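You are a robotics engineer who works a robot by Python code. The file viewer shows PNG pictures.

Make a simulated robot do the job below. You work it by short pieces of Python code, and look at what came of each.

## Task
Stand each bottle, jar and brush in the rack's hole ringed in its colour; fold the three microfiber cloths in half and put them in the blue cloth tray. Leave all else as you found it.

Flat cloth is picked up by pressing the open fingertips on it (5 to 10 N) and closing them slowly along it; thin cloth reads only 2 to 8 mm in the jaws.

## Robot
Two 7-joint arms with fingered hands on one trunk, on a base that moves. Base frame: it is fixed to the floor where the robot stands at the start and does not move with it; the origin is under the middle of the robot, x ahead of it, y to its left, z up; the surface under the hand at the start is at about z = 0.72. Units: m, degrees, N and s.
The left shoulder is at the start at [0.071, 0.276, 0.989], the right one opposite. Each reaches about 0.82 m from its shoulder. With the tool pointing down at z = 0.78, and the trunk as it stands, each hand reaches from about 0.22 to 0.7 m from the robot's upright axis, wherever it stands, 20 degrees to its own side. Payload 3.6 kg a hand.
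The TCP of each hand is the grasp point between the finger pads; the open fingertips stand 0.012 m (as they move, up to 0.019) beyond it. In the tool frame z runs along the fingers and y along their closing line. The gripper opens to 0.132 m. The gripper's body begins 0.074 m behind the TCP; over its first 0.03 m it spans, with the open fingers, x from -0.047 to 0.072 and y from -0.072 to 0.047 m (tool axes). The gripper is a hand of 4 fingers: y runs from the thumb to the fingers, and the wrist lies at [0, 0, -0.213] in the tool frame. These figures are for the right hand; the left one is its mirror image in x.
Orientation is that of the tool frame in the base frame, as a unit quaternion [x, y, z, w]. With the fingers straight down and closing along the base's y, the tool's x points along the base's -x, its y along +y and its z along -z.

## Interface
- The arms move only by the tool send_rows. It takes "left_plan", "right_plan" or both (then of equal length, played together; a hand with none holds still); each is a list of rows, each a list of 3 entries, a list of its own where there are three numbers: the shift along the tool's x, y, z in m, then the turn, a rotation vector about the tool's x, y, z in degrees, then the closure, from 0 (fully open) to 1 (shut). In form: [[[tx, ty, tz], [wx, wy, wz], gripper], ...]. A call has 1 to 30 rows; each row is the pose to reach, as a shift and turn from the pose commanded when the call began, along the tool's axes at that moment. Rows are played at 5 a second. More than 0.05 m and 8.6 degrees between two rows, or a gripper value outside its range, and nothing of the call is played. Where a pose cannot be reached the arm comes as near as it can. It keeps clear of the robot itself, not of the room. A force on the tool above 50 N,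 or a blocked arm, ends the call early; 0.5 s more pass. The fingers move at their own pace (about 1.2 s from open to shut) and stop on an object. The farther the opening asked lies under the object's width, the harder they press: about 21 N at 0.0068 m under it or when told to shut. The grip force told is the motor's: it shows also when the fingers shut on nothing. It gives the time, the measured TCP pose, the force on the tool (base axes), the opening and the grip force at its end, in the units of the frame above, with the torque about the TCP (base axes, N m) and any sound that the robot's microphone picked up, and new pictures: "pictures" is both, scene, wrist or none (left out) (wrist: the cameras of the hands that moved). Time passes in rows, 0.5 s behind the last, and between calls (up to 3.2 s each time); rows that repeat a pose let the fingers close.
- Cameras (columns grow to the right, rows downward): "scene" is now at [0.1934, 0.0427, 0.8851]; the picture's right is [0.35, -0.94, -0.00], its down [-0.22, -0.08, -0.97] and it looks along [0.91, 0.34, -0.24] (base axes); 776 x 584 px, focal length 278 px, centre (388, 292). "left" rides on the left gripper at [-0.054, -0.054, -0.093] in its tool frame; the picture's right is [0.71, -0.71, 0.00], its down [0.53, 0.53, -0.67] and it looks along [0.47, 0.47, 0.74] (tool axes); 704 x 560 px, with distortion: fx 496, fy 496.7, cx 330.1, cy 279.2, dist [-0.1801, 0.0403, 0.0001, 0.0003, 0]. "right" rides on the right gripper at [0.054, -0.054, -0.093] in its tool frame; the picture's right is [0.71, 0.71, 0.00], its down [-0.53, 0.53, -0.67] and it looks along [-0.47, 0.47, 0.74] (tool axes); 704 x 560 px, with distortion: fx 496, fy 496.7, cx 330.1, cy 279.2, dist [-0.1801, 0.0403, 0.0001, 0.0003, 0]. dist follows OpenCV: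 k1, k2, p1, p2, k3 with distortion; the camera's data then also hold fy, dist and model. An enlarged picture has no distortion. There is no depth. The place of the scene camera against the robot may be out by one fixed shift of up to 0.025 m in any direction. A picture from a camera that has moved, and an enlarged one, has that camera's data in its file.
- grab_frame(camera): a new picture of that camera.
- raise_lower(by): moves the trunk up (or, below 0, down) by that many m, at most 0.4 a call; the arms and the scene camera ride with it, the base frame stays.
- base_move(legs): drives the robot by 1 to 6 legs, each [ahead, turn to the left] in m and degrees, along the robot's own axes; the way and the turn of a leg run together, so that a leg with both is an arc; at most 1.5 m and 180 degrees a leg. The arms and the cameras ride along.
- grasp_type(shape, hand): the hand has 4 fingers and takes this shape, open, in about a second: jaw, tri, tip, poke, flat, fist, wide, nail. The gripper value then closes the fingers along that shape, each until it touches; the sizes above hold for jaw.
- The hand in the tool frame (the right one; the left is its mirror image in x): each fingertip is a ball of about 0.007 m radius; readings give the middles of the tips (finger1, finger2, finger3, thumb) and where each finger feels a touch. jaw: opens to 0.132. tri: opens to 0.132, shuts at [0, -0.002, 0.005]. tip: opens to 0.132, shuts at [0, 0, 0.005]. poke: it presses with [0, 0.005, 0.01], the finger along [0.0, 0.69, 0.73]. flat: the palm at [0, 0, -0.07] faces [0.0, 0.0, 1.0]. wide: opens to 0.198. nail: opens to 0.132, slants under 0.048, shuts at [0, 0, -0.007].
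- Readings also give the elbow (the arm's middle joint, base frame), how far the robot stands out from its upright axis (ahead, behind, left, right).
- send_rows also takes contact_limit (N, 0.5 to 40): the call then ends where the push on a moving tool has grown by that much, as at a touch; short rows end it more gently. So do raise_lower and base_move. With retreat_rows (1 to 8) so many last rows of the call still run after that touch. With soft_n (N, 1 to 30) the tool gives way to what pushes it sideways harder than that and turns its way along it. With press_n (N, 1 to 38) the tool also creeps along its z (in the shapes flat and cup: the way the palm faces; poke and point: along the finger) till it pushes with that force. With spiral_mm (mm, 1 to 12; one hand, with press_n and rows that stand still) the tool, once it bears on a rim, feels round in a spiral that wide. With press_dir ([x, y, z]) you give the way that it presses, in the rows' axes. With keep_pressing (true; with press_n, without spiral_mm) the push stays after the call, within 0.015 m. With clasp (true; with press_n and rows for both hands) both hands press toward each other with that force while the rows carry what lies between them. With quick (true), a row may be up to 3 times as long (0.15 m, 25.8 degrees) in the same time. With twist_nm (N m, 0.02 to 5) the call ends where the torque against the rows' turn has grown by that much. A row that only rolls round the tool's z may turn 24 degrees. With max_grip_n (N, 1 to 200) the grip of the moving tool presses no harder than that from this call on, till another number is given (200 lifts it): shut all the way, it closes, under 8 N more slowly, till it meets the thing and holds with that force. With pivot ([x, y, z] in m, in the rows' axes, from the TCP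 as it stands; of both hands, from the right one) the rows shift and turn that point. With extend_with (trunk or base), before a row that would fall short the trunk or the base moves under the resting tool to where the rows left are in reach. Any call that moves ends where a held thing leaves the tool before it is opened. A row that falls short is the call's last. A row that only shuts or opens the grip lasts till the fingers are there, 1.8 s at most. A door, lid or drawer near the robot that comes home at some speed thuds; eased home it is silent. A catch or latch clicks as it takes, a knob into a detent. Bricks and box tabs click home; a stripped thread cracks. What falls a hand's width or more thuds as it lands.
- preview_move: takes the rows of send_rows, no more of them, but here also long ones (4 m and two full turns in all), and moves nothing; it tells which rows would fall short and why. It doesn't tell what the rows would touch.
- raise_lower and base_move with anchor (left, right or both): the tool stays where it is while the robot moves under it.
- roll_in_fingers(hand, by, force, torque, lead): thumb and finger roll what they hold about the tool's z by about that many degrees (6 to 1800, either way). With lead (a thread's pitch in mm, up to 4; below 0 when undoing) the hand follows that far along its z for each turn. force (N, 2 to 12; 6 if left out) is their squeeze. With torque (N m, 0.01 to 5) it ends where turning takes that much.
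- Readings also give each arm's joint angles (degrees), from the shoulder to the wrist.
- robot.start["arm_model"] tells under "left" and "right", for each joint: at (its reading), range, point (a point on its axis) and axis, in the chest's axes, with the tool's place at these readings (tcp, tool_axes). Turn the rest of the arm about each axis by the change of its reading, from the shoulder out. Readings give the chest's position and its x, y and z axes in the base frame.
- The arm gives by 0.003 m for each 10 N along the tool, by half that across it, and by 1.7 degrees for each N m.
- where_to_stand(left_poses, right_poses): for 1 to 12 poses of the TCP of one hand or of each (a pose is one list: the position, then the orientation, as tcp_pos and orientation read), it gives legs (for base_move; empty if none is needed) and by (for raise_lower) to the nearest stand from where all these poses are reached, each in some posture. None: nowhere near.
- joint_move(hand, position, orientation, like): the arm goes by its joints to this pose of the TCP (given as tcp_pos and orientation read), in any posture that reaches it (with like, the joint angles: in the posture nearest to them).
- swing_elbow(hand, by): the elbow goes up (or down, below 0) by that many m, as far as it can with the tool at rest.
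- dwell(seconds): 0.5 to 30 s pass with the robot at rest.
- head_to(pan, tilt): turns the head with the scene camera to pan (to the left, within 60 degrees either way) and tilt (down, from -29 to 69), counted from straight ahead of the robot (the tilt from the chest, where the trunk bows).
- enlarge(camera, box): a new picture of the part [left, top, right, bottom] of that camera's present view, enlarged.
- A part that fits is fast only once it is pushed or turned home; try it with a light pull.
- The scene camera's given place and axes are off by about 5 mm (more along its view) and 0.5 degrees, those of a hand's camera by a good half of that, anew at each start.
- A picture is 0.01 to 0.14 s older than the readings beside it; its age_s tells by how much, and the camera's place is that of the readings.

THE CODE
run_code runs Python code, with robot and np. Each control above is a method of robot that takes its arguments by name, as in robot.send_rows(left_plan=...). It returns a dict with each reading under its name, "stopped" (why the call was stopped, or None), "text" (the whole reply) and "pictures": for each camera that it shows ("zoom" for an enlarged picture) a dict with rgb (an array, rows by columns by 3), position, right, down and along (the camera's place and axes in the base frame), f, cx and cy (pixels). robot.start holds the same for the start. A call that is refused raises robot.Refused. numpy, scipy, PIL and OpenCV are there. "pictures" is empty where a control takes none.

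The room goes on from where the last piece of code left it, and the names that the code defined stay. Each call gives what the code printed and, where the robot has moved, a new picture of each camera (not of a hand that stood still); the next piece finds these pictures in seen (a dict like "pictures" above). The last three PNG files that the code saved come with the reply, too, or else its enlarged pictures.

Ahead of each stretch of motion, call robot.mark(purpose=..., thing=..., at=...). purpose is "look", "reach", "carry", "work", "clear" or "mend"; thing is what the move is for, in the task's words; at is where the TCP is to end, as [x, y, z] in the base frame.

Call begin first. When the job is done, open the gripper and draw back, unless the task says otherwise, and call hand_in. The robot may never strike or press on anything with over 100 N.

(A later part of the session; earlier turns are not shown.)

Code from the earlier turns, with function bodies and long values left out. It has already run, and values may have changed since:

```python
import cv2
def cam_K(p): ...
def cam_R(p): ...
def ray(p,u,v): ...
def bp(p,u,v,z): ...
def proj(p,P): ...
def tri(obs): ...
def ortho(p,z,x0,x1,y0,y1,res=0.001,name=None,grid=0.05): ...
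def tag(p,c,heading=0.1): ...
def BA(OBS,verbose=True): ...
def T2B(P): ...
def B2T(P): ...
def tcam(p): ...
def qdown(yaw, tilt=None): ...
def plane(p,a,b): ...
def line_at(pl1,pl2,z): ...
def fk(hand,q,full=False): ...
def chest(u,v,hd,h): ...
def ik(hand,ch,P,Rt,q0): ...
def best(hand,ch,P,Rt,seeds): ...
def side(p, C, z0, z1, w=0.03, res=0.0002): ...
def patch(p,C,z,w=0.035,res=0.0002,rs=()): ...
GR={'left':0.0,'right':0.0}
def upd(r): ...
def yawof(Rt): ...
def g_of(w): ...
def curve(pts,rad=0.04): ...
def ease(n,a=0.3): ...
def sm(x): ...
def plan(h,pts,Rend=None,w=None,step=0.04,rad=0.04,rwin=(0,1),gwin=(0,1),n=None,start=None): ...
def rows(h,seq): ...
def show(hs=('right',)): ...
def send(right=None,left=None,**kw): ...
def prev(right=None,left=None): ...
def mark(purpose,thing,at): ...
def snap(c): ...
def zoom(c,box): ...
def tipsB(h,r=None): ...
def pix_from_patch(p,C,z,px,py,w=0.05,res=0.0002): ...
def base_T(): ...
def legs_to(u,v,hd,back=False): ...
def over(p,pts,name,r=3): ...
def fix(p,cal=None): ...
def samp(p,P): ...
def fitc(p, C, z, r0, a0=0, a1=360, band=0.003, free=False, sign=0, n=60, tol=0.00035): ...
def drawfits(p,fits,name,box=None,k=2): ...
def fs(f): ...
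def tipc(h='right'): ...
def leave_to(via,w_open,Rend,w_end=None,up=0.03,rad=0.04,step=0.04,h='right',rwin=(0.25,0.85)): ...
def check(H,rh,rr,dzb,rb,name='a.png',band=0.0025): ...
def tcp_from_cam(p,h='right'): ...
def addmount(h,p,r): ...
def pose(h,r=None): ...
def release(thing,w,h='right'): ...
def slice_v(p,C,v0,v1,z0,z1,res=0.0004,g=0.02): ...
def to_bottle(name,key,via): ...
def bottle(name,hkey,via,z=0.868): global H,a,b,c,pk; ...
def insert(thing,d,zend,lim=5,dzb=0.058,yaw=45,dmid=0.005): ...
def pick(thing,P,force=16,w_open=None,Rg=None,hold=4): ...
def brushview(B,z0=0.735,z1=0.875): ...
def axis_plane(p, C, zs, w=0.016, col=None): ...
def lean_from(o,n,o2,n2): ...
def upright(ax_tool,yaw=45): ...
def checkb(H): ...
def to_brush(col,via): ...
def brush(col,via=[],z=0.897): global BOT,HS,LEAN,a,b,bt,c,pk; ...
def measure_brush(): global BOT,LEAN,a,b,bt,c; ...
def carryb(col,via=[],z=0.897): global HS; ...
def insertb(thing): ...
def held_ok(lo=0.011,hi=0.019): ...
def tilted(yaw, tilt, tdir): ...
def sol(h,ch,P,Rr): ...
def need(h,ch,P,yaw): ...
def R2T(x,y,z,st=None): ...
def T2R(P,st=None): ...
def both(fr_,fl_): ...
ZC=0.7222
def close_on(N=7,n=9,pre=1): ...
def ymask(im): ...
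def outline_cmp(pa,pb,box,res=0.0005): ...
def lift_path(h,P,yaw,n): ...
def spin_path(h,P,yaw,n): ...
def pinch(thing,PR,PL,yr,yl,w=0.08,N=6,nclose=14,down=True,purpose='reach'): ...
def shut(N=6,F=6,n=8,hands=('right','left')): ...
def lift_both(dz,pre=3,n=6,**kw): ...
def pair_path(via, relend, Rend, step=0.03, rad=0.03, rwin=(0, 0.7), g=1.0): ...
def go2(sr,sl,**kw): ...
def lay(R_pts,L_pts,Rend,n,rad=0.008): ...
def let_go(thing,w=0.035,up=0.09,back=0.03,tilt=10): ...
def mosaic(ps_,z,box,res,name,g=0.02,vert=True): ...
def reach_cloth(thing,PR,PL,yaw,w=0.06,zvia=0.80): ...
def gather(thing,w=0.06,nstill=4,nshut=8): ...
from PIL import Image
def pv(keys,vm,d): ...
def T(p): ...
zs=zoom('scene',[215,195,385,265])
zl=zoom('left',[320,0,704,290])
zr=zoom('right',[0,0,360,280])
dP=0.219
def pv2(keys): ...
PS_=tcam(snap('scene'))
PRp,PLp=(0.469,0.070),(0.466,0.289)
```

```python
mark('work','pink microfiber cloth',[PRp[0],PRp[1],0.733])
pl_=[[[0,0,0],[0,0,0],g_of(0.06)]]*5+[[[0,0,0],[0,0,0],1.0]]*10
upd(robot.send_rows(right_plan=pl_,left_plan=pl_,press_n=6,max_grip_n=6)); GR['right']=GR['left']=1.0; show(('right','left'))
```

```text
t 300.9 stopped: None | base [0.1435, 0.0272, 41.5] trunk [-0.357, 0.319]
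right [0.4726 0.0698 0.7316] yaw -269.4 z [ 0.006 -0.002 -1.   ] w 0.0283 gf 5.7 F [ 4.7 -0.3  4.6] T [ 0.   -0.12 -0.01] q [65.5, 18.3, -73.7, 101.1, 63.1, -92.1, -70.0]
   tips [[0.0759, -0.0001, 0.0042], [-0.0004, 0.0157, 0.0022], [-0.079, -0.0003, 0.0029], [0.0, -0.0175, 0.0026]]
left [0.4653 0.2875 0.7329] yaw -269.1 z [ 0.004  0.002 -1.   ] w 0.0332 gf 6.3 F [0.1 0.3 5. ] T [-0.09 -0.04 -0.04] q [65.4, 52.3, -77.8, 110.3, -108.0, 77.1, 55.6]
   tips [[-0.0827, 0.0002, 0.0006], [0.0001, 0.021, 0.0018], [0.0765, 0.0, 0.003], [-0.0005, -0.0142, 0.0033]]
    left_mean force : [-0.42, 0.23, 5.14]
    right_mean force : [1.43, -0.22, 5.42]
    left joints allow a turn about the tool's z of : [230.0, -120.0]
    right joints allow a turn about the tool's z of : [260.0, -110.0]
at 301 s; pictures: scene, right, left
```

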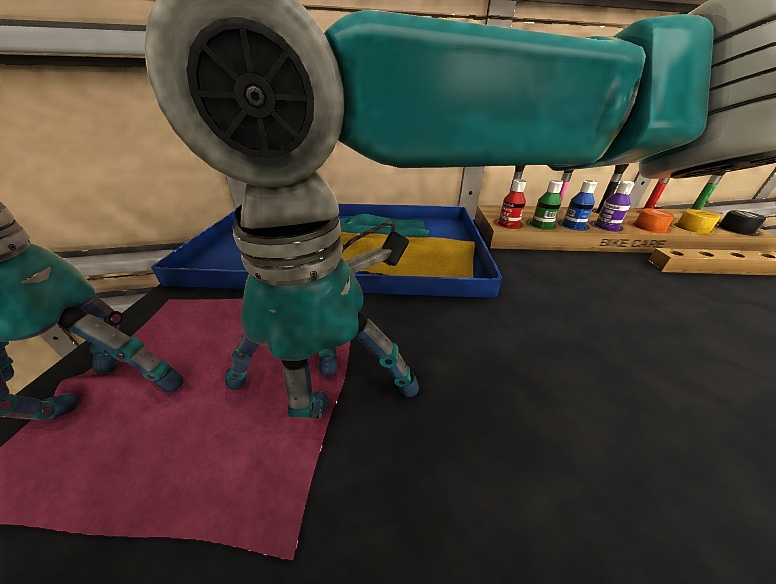

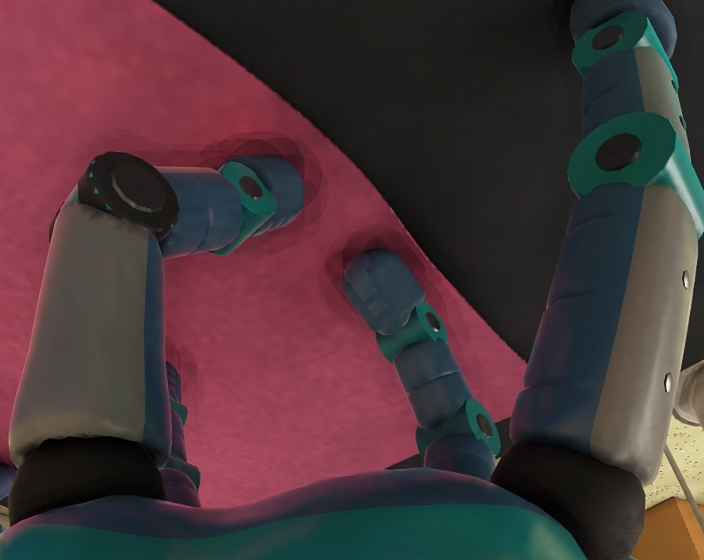

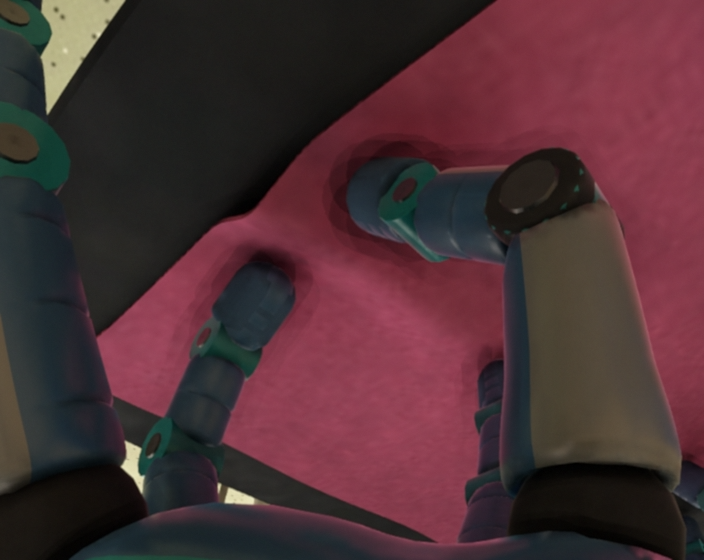

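```python
shut(N=6,F=6,n=10)
```

```text
t 302.6 stopped: stopped in row 6 (right hand): the held thing left the tool; the commanded pose is now the measured one | base [0.1435, 0.0272, 41.4] trunk [-0.357, 0.319]
right [0.4728 0.0702 0.7317] yaw -269.4 z [ 0.008 -0.001 -1.   ] w 0.0153 gf 0.1 F [-0.4 -0.2  3.7] T [-0.04  0.01  0.  ] q [65.6, 18.3, -73.7, 101.1, 63.1, -92.1, -70.0]
   tips [[0.0949, 0.0006, -0.0078], [0.0004, 0.0084, 0.0025], [-0.0939, -0.0005, -0.0084], [-0.0002, -0.0135, 0.0027]]
left [0.4662 0.2864 0.7329] yaw -268.8 z [ 0.009 -0.004 -1.   ] w 0.018 gf 5.9 F [ 1.8 -0.4  1.9] T [-0.05 -0.02  0.04] q [65.2, 52.4, -77.6, 110.3, -108.0, 76.7, 55.6]
   tips [[-0.0752, -0.0006, 0.0045], [-0.0001, 0.013, 0.0023], [0.0758, 0.0, 0.0035], [-0.0003, -0.0066, 0.0018]]
    left_mean force : [2.19, 1.68, 5.04]
    right_mean force : [4.1, 1.19, 6.15]
    left joints allow a turn about the tool's z of : [230.0, -120.0]
    right joints allow a turn about the tool's z of : [260.0, -110.0]
    stopped in row 6 (right hand) : the held thing left the tool; the commanded pose is now the measured one
at 303 s; pictures: scene, right, left
```

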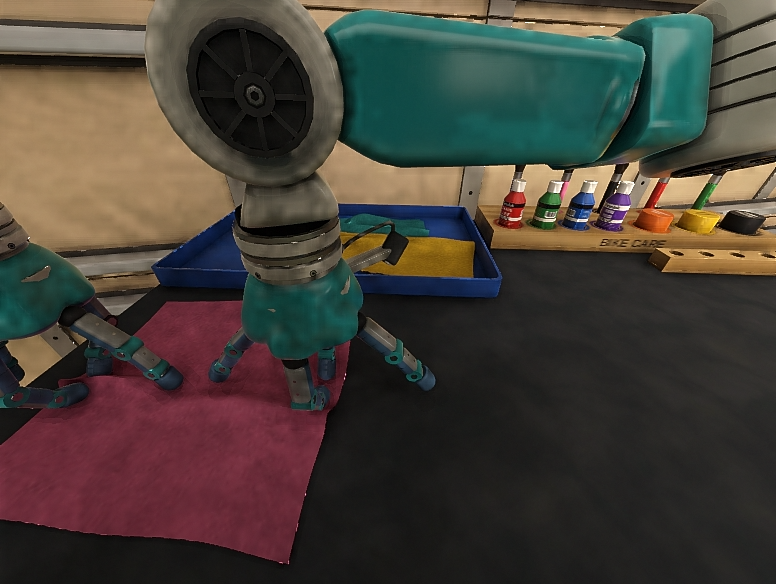

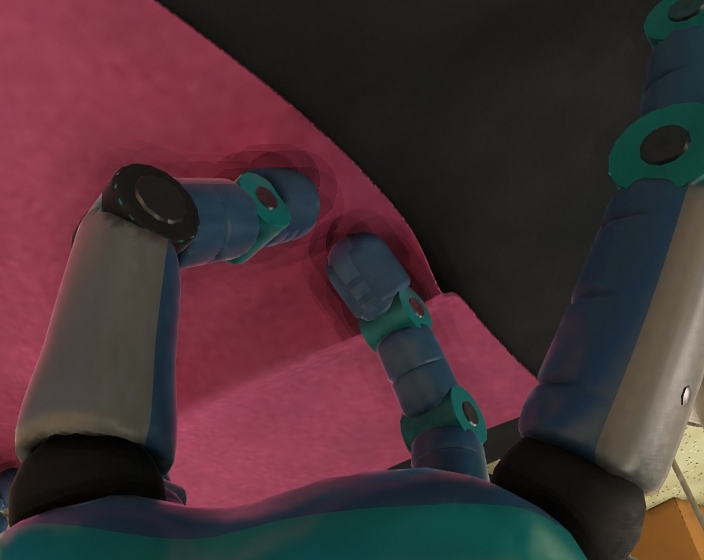

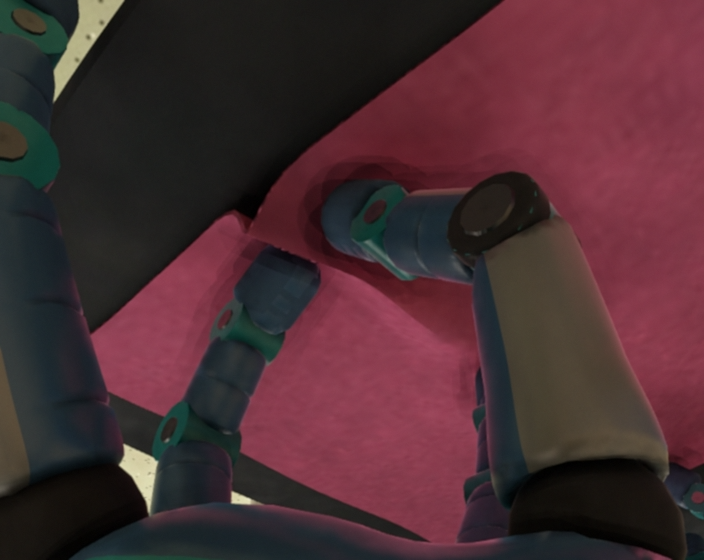

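```python
pl,_=pose('left'); mark('work','pink microfiber cloth',[pl[0],pl[1],0.733])
shut(N=6,F=6,n=8,hands=('left',))
PR_=tcam(snap('right')); PS_=tcam(snap('scene'))
Image.fromarray(PR_['rgb']).save('r.png')
ortho(PR_,0.727,0.33,0.62,0.02,0.22,0.0005,'or.png',0.02);
```

```text
t 304.6 stopped: None | base [0.1435, 0.0272, 41.4] trunk [-0.357, 0.319]
right [0.4745 0.0709 0.7363] yaw -269.5 z [ 0.018 -0.001 -1.   ] w 0.0001 gf 6.2 F [ 3.5 -2.6 11. ] T [-0.03 -0.15 -0.01] q [66.0, 18.4, -73.4, 101.3, 63.2, -92.5, -69.9]
   tips [[0.0958, 0.0006, -0.0092], [0.0, 0.0018, 0.0086], [-0.0961, -0.0002, -0.009], [0.0003, -0.0062, 0.0083]]
left [0.4663 0.2864 0.7328] yaw -268.9 z [ 0.009 -0.004 -1.   ] w 0.0154 gf 5.8 F [0.6 0.8 5.2] T [-0.05 -0.02 -0.01] q [65.1, 52.4, -77.6, 110.2, -108.1, 76.7, 55.4]
   tips [[-0.0752, -0.0006, 0.0045], [-0.0005, 0.0119, 0.0024], [0.0758, 0.0, 0.0035], [-0.0004, -0.0056, 0.0021]]
    left_mean force : [0.92, 0.98, 5.54]
    right_mean force : [0.86, -1.01, 7.31]
    left joints allow a turn about the tool's z of : [230.0, -120.0]
at 305 s; pictures: scene, right, r.png, or.png
```

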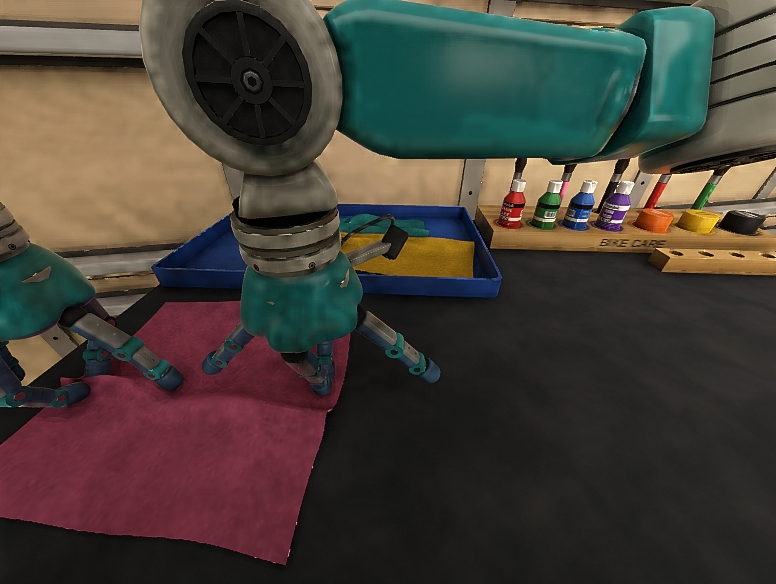

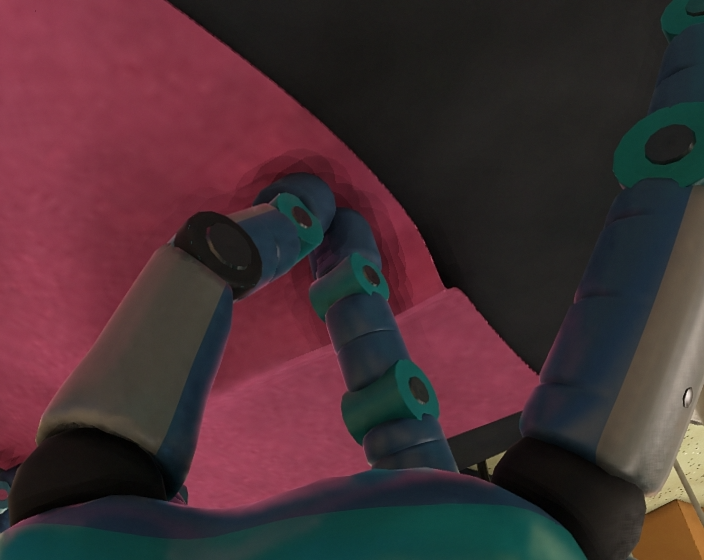

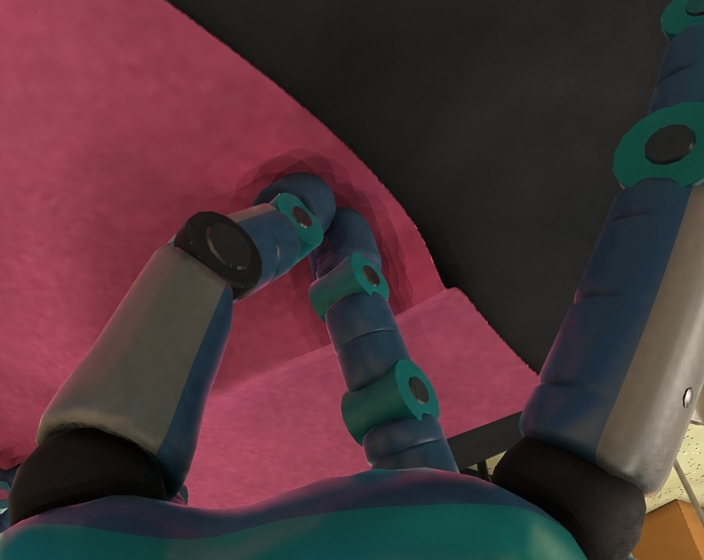

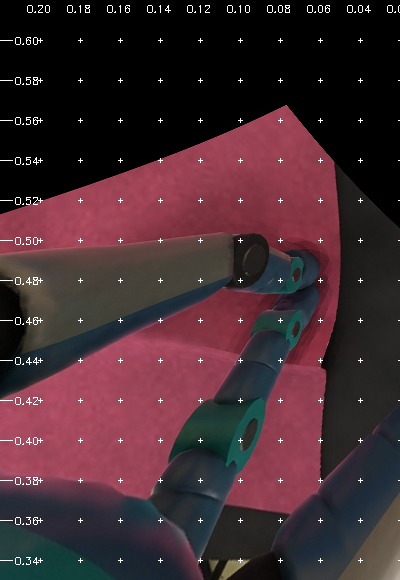

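```python
mark('mend','pink microfiber cloth',[0.469,0.071,0.736])
p0,R0=pose('right'); g8=g_of(0.085); Rq=qdown(90.8)
seq=[(np.array([0.474,0.071,0.746]),Rq,1.0),(np.array([0.473,0.071,0.754]),Rq,0.85),(np.array([0.471,0.071,0.757]),Rq,0.65),(np.array([0.470,0.071,0.757]),Rq,0.45),(np.array([0.469,0.071,0.754]),Rq,g8),(np.array([0.469,0.071,0.747]),Rq,g8),(np.array([0.469,0.071,0.740]),Rq,g8),(np.array([0.469,0.071,0.7375]),Rq,g8)]
send(right=seq); show(('right','left'))
PS_=tcam(snap('scene')); ortho(PS_,ZC,0.32,0.66,0.0,0.36,0.0005,'os.png',0.02)
Image.fromarray(snap('left')['rgb']).save('l.png')
```

```text
t 306.8 stopped: None | base [0.1435, 0.0272, 41.4] trunk [-0.357, 0.319]
right [0.4667 0.0716 0.7338] yaw -269.1 z [-0.01  -0.001 -1.   ] w 0.0892 gf 6.1 F [ 0.2 -1.4  1.9] T [-0.   -0.13 -0.05] q [65.5, 18.1, -73.5, 101.2, 64.1, -92.2, -70.1]
   tips [[0.0958, 0.0006, -0.0092], [0.0002, 0.0543, 0.0053], [-0.0971, -0.0003, -0.0103], [-0.0007, -0.0489, 0.0052]]
left [0.4664 0.2864 0.7328] yaw -268.9 z [ 0.009 -0.005 -1.   ] w 0.0154 gf 6.3 F [1.3 0.2 5.1] T [-0.03  0.   -0.02] q [65.2, 52.4, -77.6, 110.2, -108.0, 76.7, 55.5]
   tips [[-0.0752, -0.0006, 0.0045], [-0.0005, 0.0119, 0.0024], [0.0758, 0.0, 0.0035], [-0.0004, -0.0056, 0.0021]]
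    right joints allow a turn about the tool's z of : [260.0, -110.0]
at 307 s; pictures: scene, right, os.png, l.png
```

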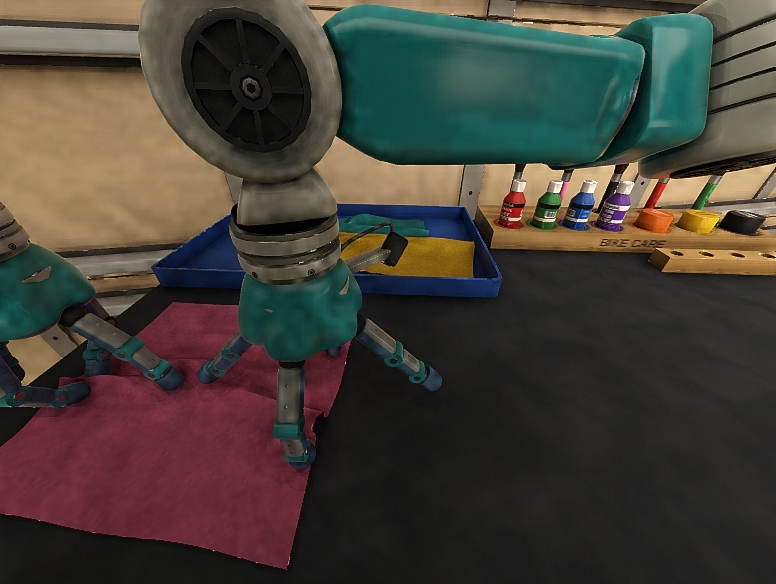

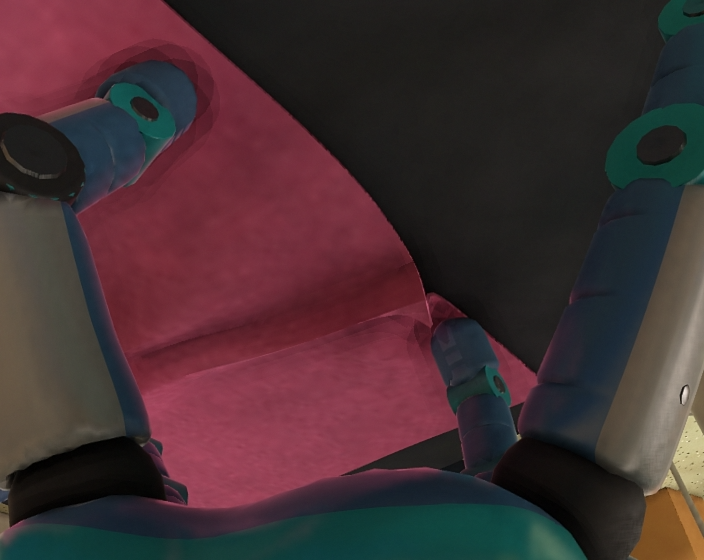

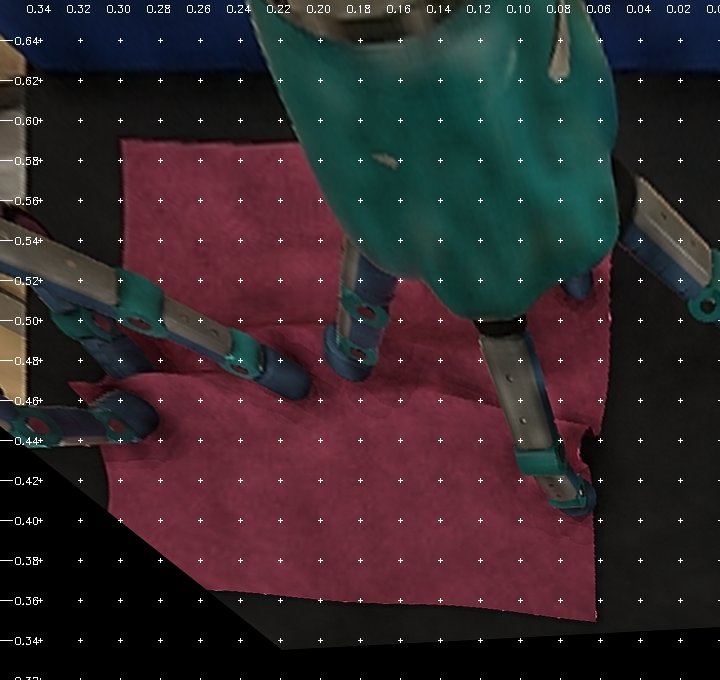

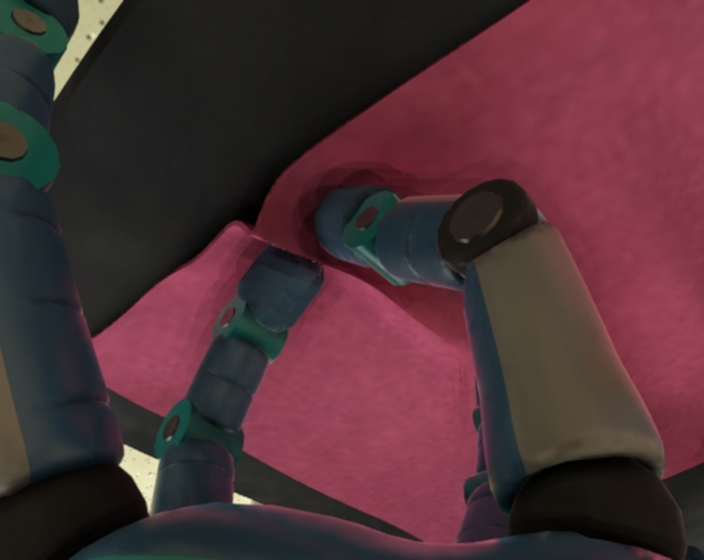

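```python
mark('work','pink microfiber cloth',[0.468,0.071,0.733])
gs=[g8]*3+list(np.linspace(g8,1,13)[1:])+[1.0]*3
upd(robot.send_rows(right_plan=[[[0,0,0],[0,0,0],float(g)] for g in gs],press_n=6,max_grip_n=7)); GR['right']=1.0; show(('right','left'))
```

```text
t 313.1 stopped: None | base [0.1435, 0.0272, 41.4] trunk [-0.357, 0.319]
right [0.4677 0.0704 0.7314] yaw -269.3 z [-0.003 -0.    -1.   ] w 0.0162 gf 7.3 F [3.4 0.1 5.4] T [-0.02 -0.13  0.  ] q [65.4, 18.1, -73.7, 101.1, 63.5, -91.9, -70.1]
   tips [[0.0748, -0.0002, 0.0037], [0.0002, 0.0055, 0.0015], [-0.0756, 0.0, 0.0032], [0.001, -0.0104, 0.0028]]
left [0.4663 0.2864 0.7327] yaw -268.9 z [ 0.008 -0.005 -1.   ] w 0.0154 gf 6.1 F [0.4 0.2 5.1] T [-0.09 -0.06  0.01] q [65.1, 52.4, -77.6, 110.3, -108.0, 76.7, 55.4]
   tips [[-0.0752, -0.0006, 0.0045], [-0.0005, 0.0119, 0.0024], [0.0758, 0.0, 0.0035], [-0.0004, -0.0056, 0.0021]]
    left_mean force : [0.4, 0.46, 4.75]
    right_mean force : [1.87, 0.64, 5.34]
    right joints allow a turn about the tool's z of : [260.0, -110.0]
at 313 s; pictures: scene, right
```

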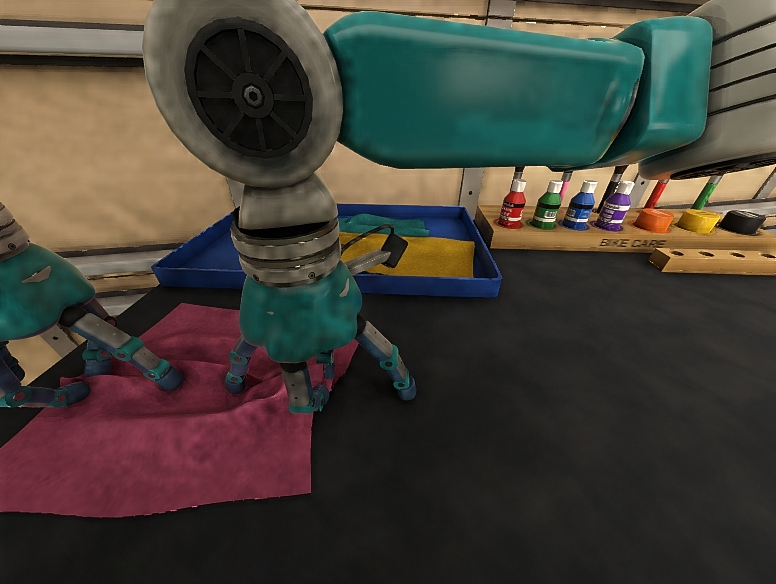

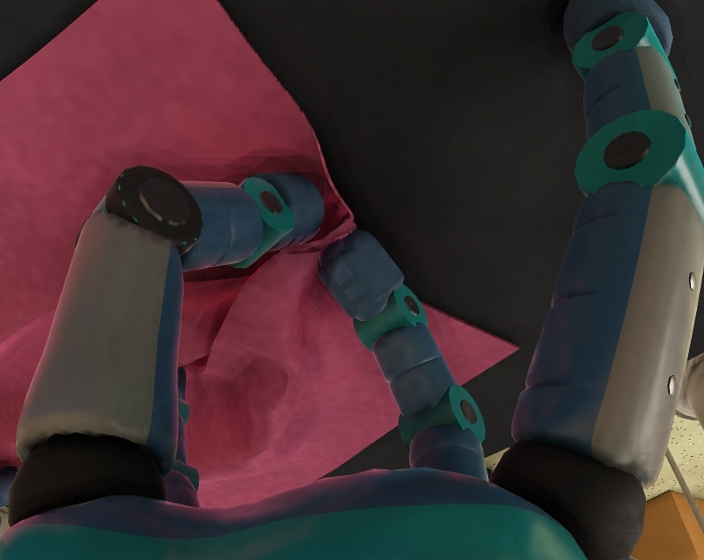

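```python
shut(N=4,F=9,n=6)
```

```text
t 314.5 stopped: None | base [0.1435, 0.0272, 41.4] trunk [-0.357, 0.319]
right [0.4679 0.0708 0.7307] yaw -269.2 z [-0.006 -0.001 -1.   ] w 0.0134 gf 8.7 F [2.3 0.3 3.7] T [-0.04 -0.08 -0.02] q [65.4, 18.1, -73.6, 101.0, 63.8, -91.9, -70.2]
   tips [[0.0748, -0.0002, 0.0037], [0.0002, 0.0055, 0.0015], [-0.0747, 0.0002, 0.0038], [0.0007, -0.0083, 0.0029]]
left [0.4661 0.2862 0.7327] yaw -268.8 z [ 0.008 -0.005 -1.   ] w 0.0125 gf 9.2 F [0.6 0.3 4.3] T [-0.1   0.01  0.08] q [65.1, 52.4, -77.6, 110.3, -108.0, 76.7, 55.5]
   tips [[-0.0752, -0.0006, 0.0045], [-0.0002, 0.0103, 0.0022], [0.0758, 0.0, 0.0035], [-0.0004, -0.0036, 0.0022]]
    left_mean force : [0.68, -0.1, 4.23]
    right_mean force : [2.45, 0.75, 4.43]
    left joints allow a turn about the tool's z of : [230.0, -120.0]
    right joints allow a turn about the tool's z of : [260.0, -110.0]
at 315 s; pictures: scene
```

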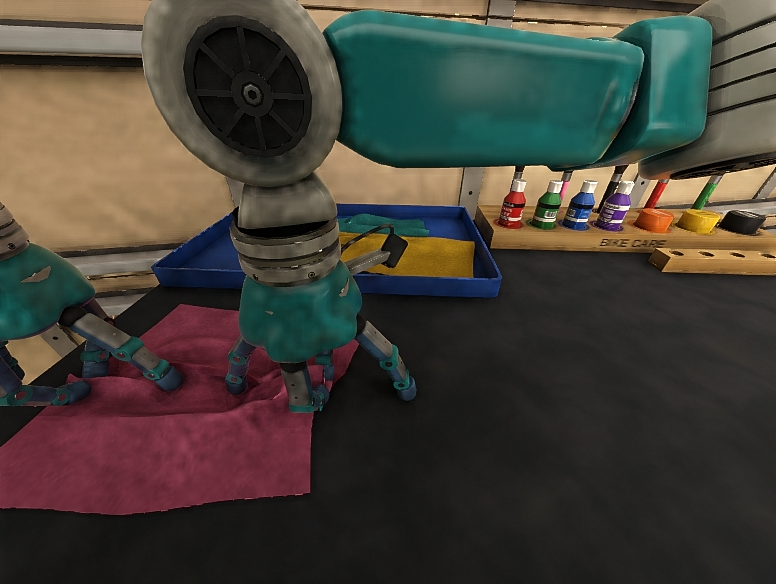

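```python
pr,_=pose('right'); mark('carry','pink microfiber cloth',[pr[0],pr[1],0.77])
lift_both(0.04,pre=2,max_grip_n=15)
```

```text
t 316.6 stopped: None | base [0.1435, 0.0272, 41.4] trunk [-0.357, 0.319]
right [0.4674 0.0701 0.7683] yaw -269.1 z [-0.008 -0.003 -1.   ] w 0.0109 gf 14.8 F [0.2 0.6 0.8] T [-0.01  0.   -0.03] q [68.3, 19.0, -70.4, 104.2, 67.7, -95.6, -68.3]
   tips [[0.0748, -0.0002, 0.0037], [-0.0001, 0.0053, 0.002], [-0.0747, 0.0002, 0.0038], [0.0006, -0.0082, 0.0031]]
left [0.466  0.2878 0.7717] yaw -268.8 z [ 0.006 -0.001 -1.   ] w 0.0108 gf 14.7 F [ 2.   1.  -0.1] T [-0.02 -0.05  0.04] q [68.2, 54.7, -75.0, 113.4, -103.8, 80.1, 56.1]
   tips [[-0.0764, 0.0009, 0.0047], [0.0, 0.0095, 0.0014], [0.0758, 0.0, 0.0035], [-0.0004, -0.0036, 0.0022]]
    left joints allow a turn about the tool's z of : [230.0, -120.0]
    right joints allow a turn about the tool's z of : [250.0, -110.0]
at 317 s; pictures: scene, right, left
```

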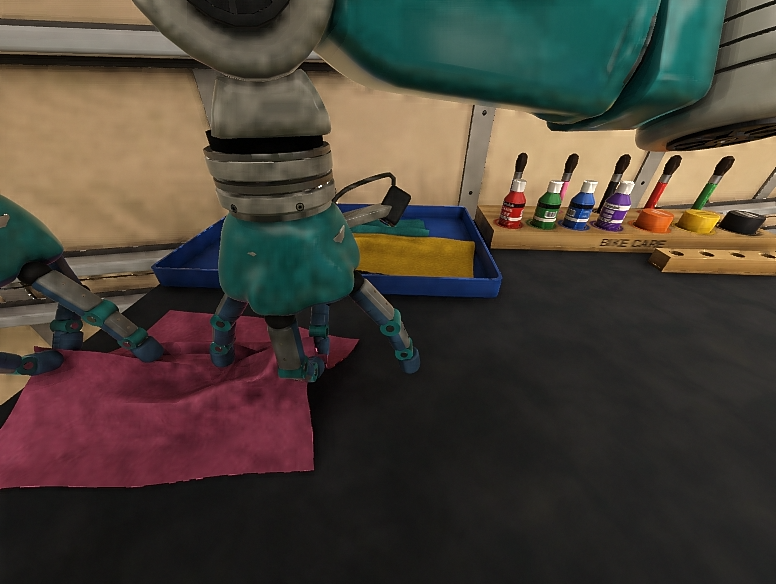

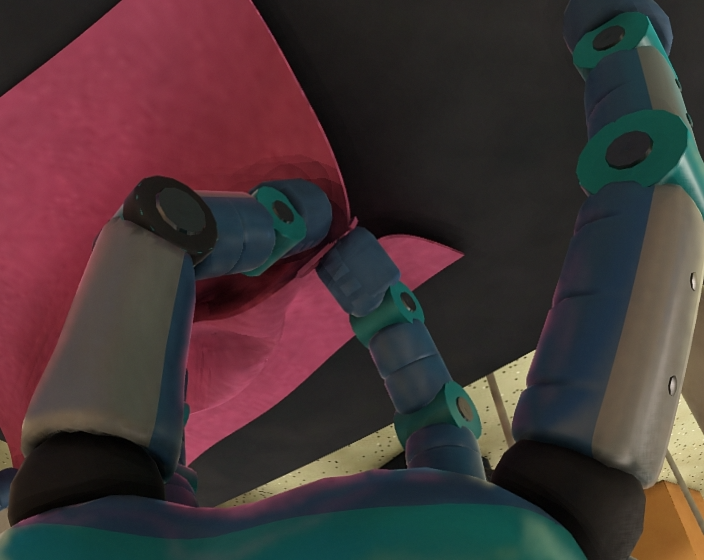

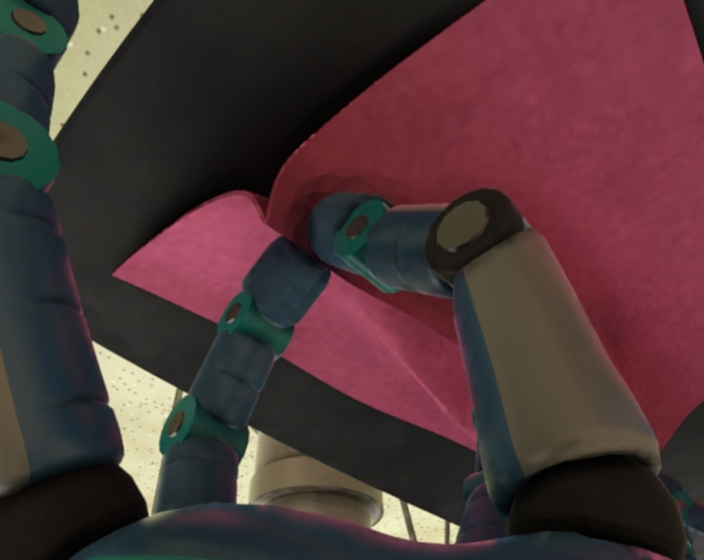

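```python
pr,_=pose('right'); pl,_=pose('left'); m=(pr+pl)/2; vmP=0.208
sr,sl=pair_path([[m[0],m[1],0.897],[0.648,vmP,0.897]],[0,-dP,0],tilted(90,10,0),step=0.03,rad=0.035,rwin=(0.3,0.95))
mark('carry','pink microfiber cloth',sr[-1][0])
go2(sr,sl)
zs=zoom('scene',[90,70,420,318]); Image.fromarray(zs['rgb']).save('zs.png'); ZS=tcam(zs)
PL_=tcam(snap('left')); PR_=tcam(snap('right'))
```

```text
t 320.1 stopped: None | base [0.1435, 0.0272, 41.4] trunk [-0.357, 0.319]
right [0.6485 0.1001 0.8988] yaw -270.0 z [ 0.172  0.003 -0.985] w 0.0109 gf 14.8 F [-0.2 -0.9  0.6] T [ 0.    0.01 -0.02] q [89.0, 24.0, -66.6, 78.0, 76.6, -94.8, -91.8]
   tips [[0.0748, -0.0002, 0.0037], [-0.0003, 0.0047, 0.0007], [-0.0747, 0.0002, 0.0038], [0.0006, -0.0082, 0.0031]]
left [0.6476 0.3158 0.8978] yaw 89.9 z [ 0.176 -0.003 -0.984] w 0.0105 gf 15.0 F [ 0.5 -0.2 -1. ] T [-0.    0.02 -0.02] q [84.4, 42.7, -67.6, 76.1, -96.6, 84.1, 32.1]
   tips [[-0.0764, 0.0009, 0.0047], [0.0001, 0.0095, 0.0021], [0.0758, 0.0, 0.0035], [0.0004, -0.002, 0.0018]]
    left joints allow a turn about the tool's z of : [200.0, -140.0]
    right joints allow a turn about the tool's z of : [270.0, -80.0]
at 321 s; pictures: scene, right, left, zs.png
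```

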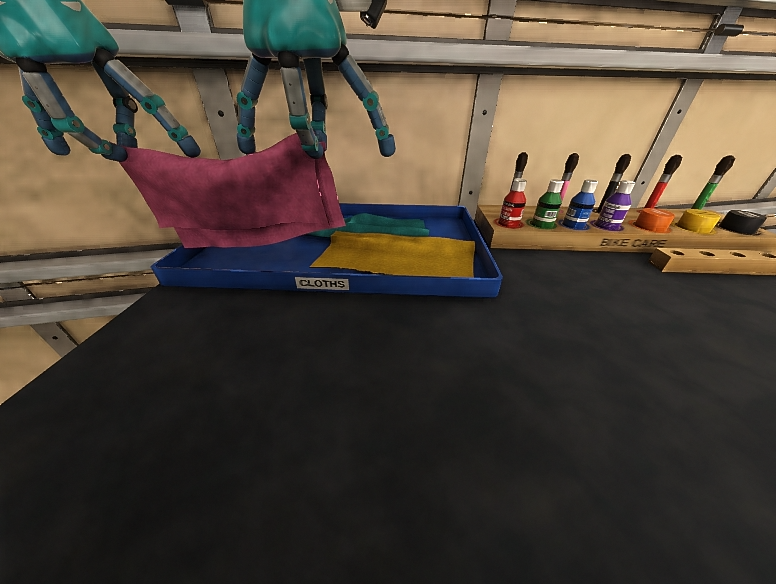

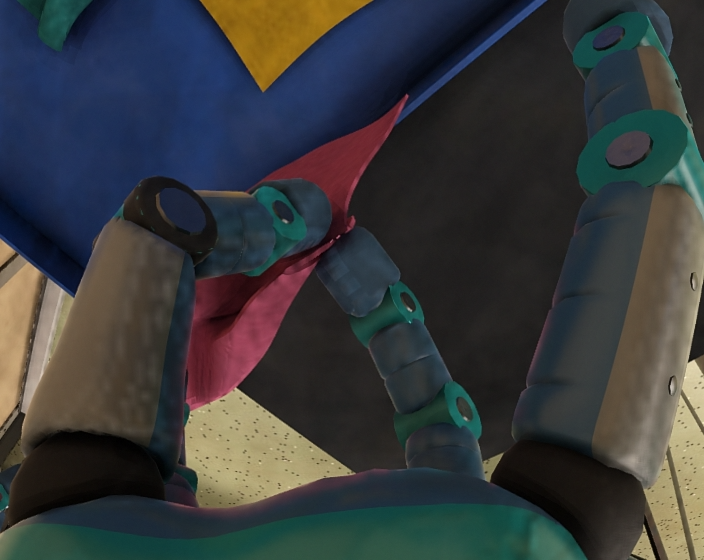

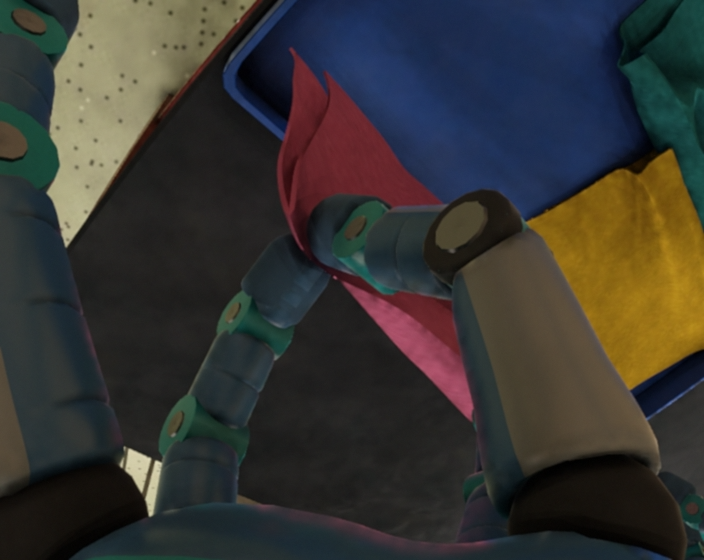

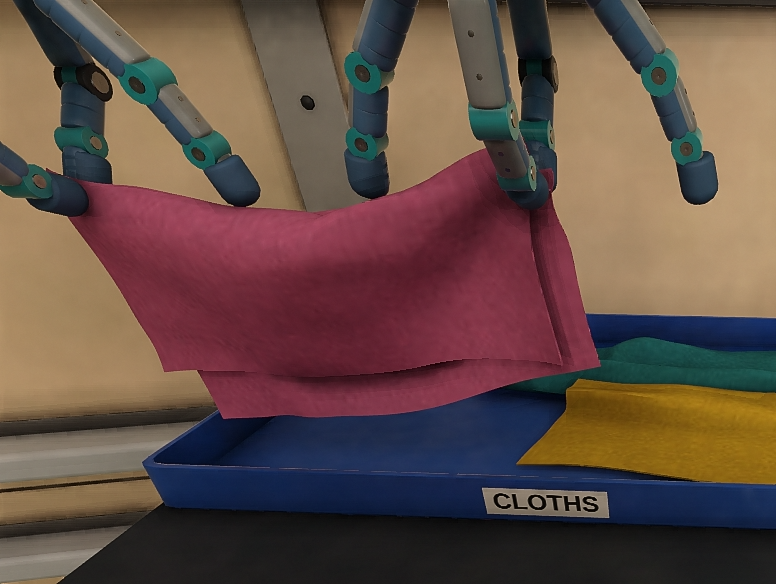

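```python
print('nearL',tri([(ZS,164,371),(PL_,291,47)]))
print('farL',tri([(ZS,222,418),(PL_,326,72)]))
print('farR',tri([(ZS,600,367),(PR_,407,95)]))
def at_u(p,x,y,u):
    r_=ray(p,x,y); o=np.array(p['position']); return (o+r_*(u-o[0])/r_[0]).round(4)
for nm,(x,y) in dict(nearR=(563,365),nearMid=(340,377),farMid=(340,416),topMid=(320,212),topR=(487,148)).items(): print(nm,at_u(ZS,x,y,0.645),at_u(ZS,x,y,0.655))
print('tray corner',bp(PL_,238,68,0.75),bp(PL_,224,70,0.75))
```

```text
nearL (array([0.6673526 , 0.33805443, 0.79168108]), [array([ 3.5, -0.9]), array([-4.6,  0.1])])
farL (array([0.66742175, 0.31485694, 0.76201822]), [array([ 4. , -1.5]), array([-5., -0.])])
farR (array([0.64775534, 0.07364148, 0.80857677]), [array([0.7, 0.1]), array([-0.6,  0.8])])
nearR [0.645  0.0934 0.8103] [0.655  0.0961 0.8063]
nearMid [0.645 0.219 0.8  ] [0.655  0.2255 0.7956]
farMid [0.645  0.2266 0.7761] [0.655  0.2334 0.771 ]
topMid [0.645  0.202  0.8839] [0.655  0.208  0.8821]
topR [0.645  0.116  0.9115] [0.655  0.1194 0.9105]
tray corner [0.64160715 0.34249396 0.75      ] [0.63656414 0.34680856 0.75      ]
at 321 s; pictures: none, as the robot has not moved
```

```python
zs=zoom('scene',[90,70,420,318]); Image.fromarray(zs['rgb']).save('zs.png'); ZS=tcam(zs)
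PL_=tcam(snap('left')); PR_=tcam(snap('right'))
def overlay(p,name):
    im=np.ascontiguousarray(p['rgb']).copy()
    for (x,y) in [(222,418),(280,416),(340,416),(400,410),(450,400),(500,388),(550,377),(600,367)]:
        for u,col in ((0.64,(255,255,255)),(0.65,(255,255,0)),(0.66,(0,255,0)),(0.67,(0,255,255))):
            q=proj(p,at_u(ZS,x,y,u))[0]; cv2.circle(im,(int(q[0]),int(q[1])),2,col,-1)
    Image.fromarray(im).save(name)
overlay(PL_,'l.png'); overlay(PR_,'r.png')
```

```text
at 321 s; pictures: zs.png, l.png, r.png
```

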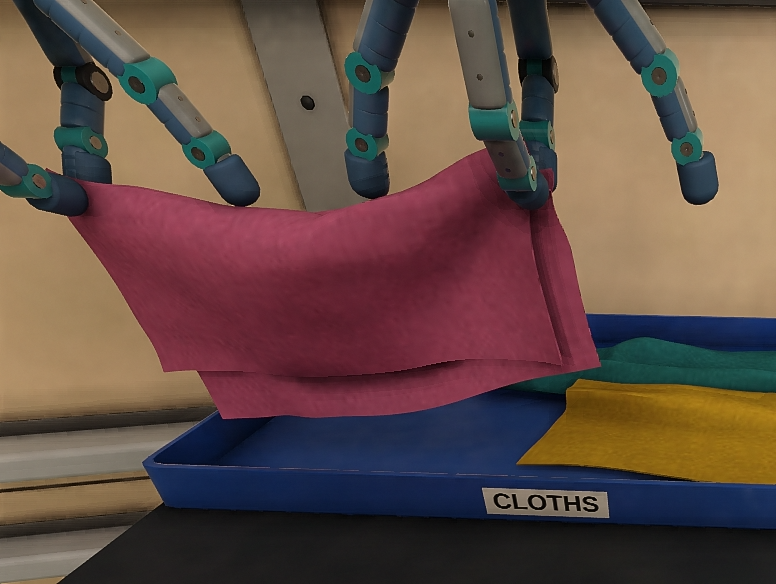

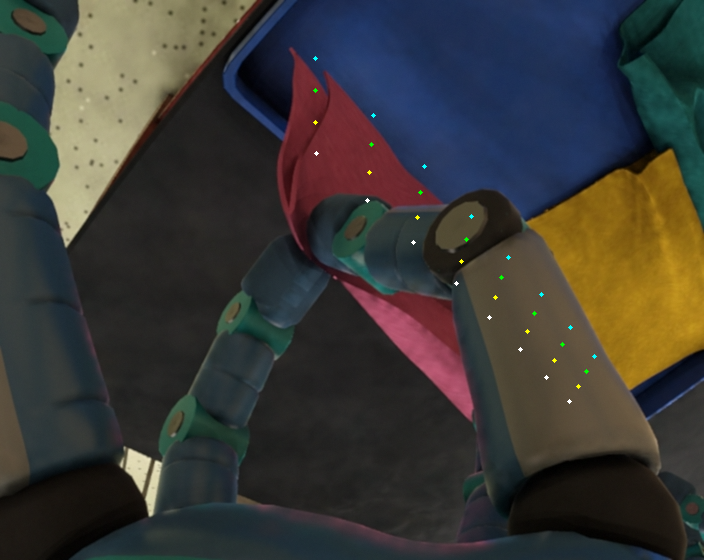

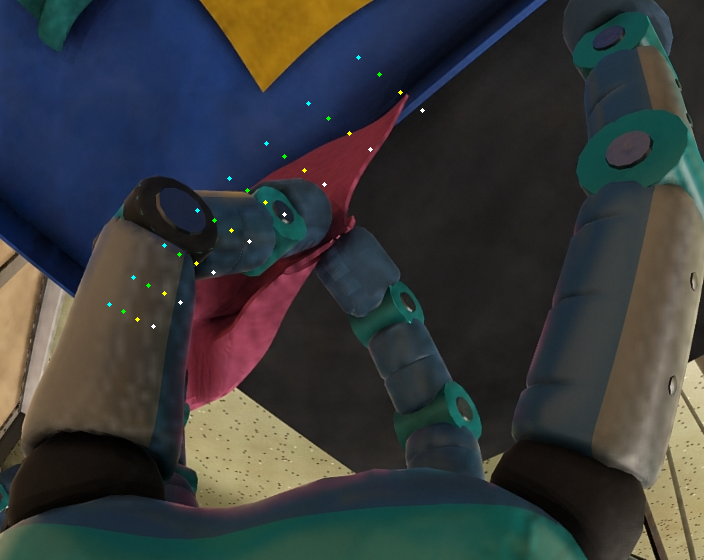

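```python
vrP,vlP=0.086,0.309
sr,sl=lay([[0.645,0.092,0.875],[0.642,vrP,0.856]],[[0.644,0.311,0.88],[0.638,vlP,0.868]],tilted(90,6,0),n=6)
mark('work','pink microfiber cloth',sr[-1][0])
go2(sr,sl)
zs=zoom('scene',[90,90,420,338]); Image.fromarray(zs['rgb']).save('zs.png'); ZS=tcam(zs)
PL_=tcam(snap('left')); PR_=tcam(snap('right'))
```

```text
t 322.4 stopped: None | base [0.1435, 0.0272, 41.4] trunk [-0.357, 0.319]
right [0.6429 0.0855 0.8557] yaw -269.9 z [ 0.112 -0.002 -0.994] w 0.0109 gf 15.2 F [0.6 0.7 0.4] T [ 0.    0.01 -0.01] q [83.9, 25.0, -67.6, 79.6, 76.1, -92.5, -92.3]
   tips [[0.0748, -0.0002, 0.0037], [-0.0008, 0.0055, 0.002], [-0.0747, 0.0002, 0.0038], [0.0006, -0.0082, 0.0031]]
left [0.6367 0.3115 0.867 ] yaw -270.0 z [ 0.102 -0.003 -0.995] w 0.0105 gf 15.1 F [ 0.4 -0.5 -0.3] T [-0.03  0.02  0.  ] q [82.8, 40.5, -69.1, 74.3, -96.0, 85.0, 31.9]
   tips [[-0.0764, 0.0009, 0.0047], [0.0001, 0.0095, 0.0021], [0.0758, 0.0, 0.0035], [0.0004, -0.002, 0.0018]]
    left joints allow a turn about the tool's z of : [200.0, -140.0]
    right joints allow a turn about the tool's z of : [270.0, -80.0]
at 323 s; pictures: scene, right, left, zs.png
```

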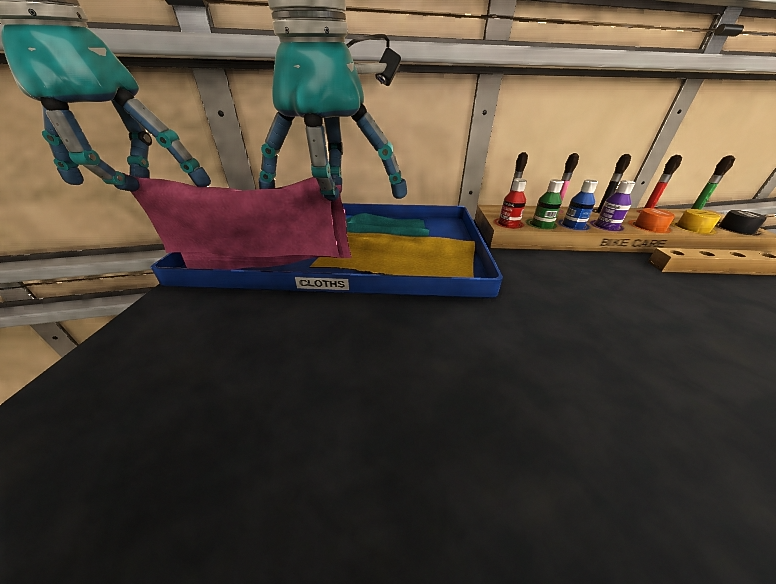

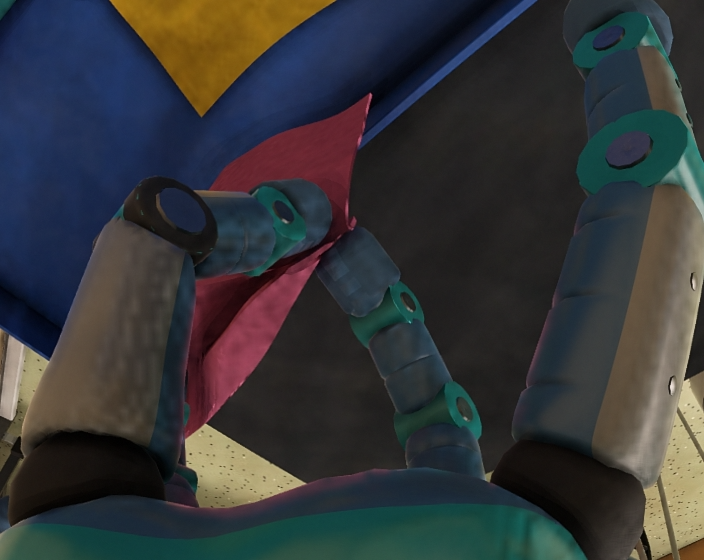

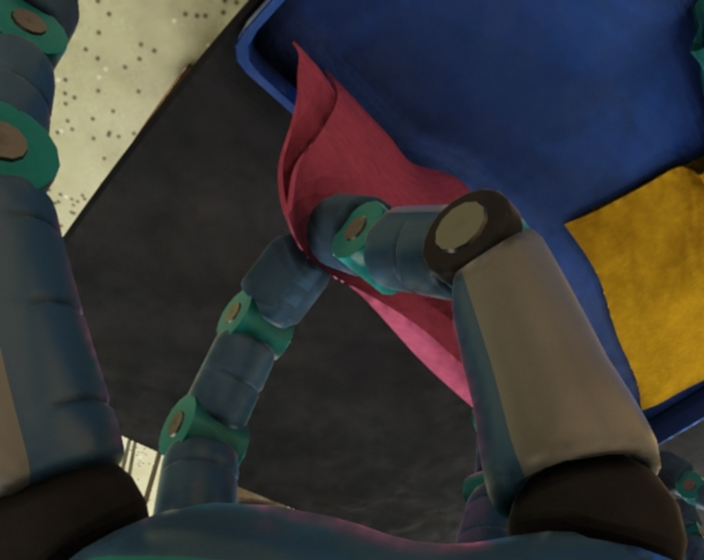

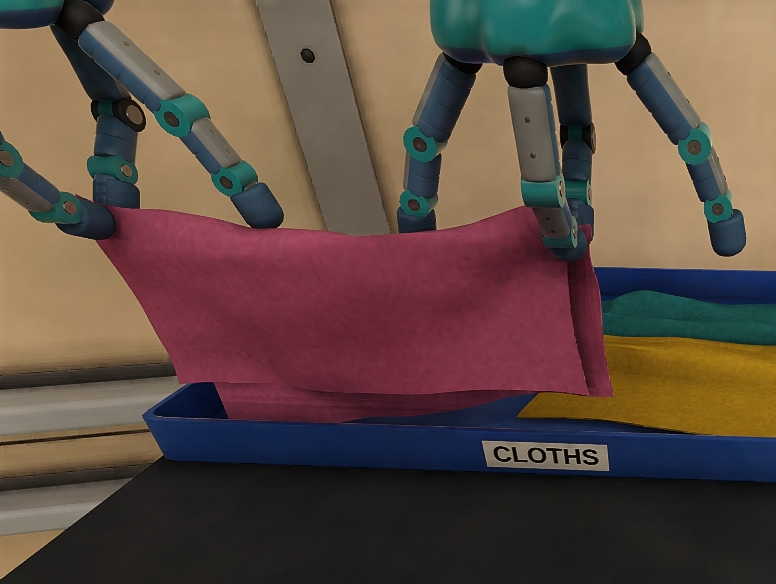

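```python
KL=[(0.644,0.857),(0.670,0.846),(0.661,0.829)]; KR=[(0.647,0.847),(0.663,0.832),(0.654,0.812)]
def keyrows(h,K,v,tilts,ns):
    p0,_=pose(h); out=[]; prev_=np.array([p0[0],p0[2]])
    for k,t,n in zip(K,tilts,ns):
        k=np.array(k)
        for i in range(1,n+1):
            q=prev_+(k-prev_)*i/n; out.append((np.array([q[0],v,q[1]]),tilted(90,t,0),1.0))
        prev_=k
    return out
sr=keyrows('right',KR,vrP,(6,6,6),(2,3,3)); sl=keyrows('left',KL,0.310,(6,6,6),(2,3,3))
mark('work','pink microfiber cloth',sr[-1][0])
go2(sr,sl)
zs=zoom('scene',[90,110,420,358]); Image.fromarray(zs['rgb']).save('zs.png'); ZS=tcam(zs)
PL_=tcam(snap('left')); PR_=tcam(snap('right'))
```

```text
t 325.2 stopped: None | base [0.1435, 0.0272, 41.4] trunk [-0.357, 0.319]
right [0.6523 0.0857 0.8121] yaw -269.9 z [ 0.1    0.004 -0.995] w 0.0109 gf 15.1 F [-0.1  0.5  0.4] T [-0.02  0.05  0.03] q [80.4, 23.1, -69.5, 75.2, 73.4, -88.1, -95.3]
   tips [[0.0748, -0.0002, 0.0037], [-0.0008, 0.0055, 0.002], [-0.0747, 0.0002, 0.0038], [0.0006, -0.0082, 0.0031]]
left [0.6629 0.3095 0.8299] yaw 89.9 z [ 0.109  0.007 -0.994] w 0.0105 gf 14.9 F [ 0.3  1.3 -1.1] T [0.01 0.02 0.03] q [81.5, 34.4, -71.0, 64.1, -98.3, 81.0, 27.4]
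   tips [[-0.0764, 0.0009, 0.0047], [0.0001, 0.0095, 0.0021], [0.0758, 0.0, 0.0035], [0.0004, -0.002, 0.0018]]
    left joints allow a turn about the tool's z of : [200.0, -140.0]
    right joints allow a turn about the tool's z of : [290.0, -70.0]
at 326 s; pictures: scene, right, left, zs.png
```

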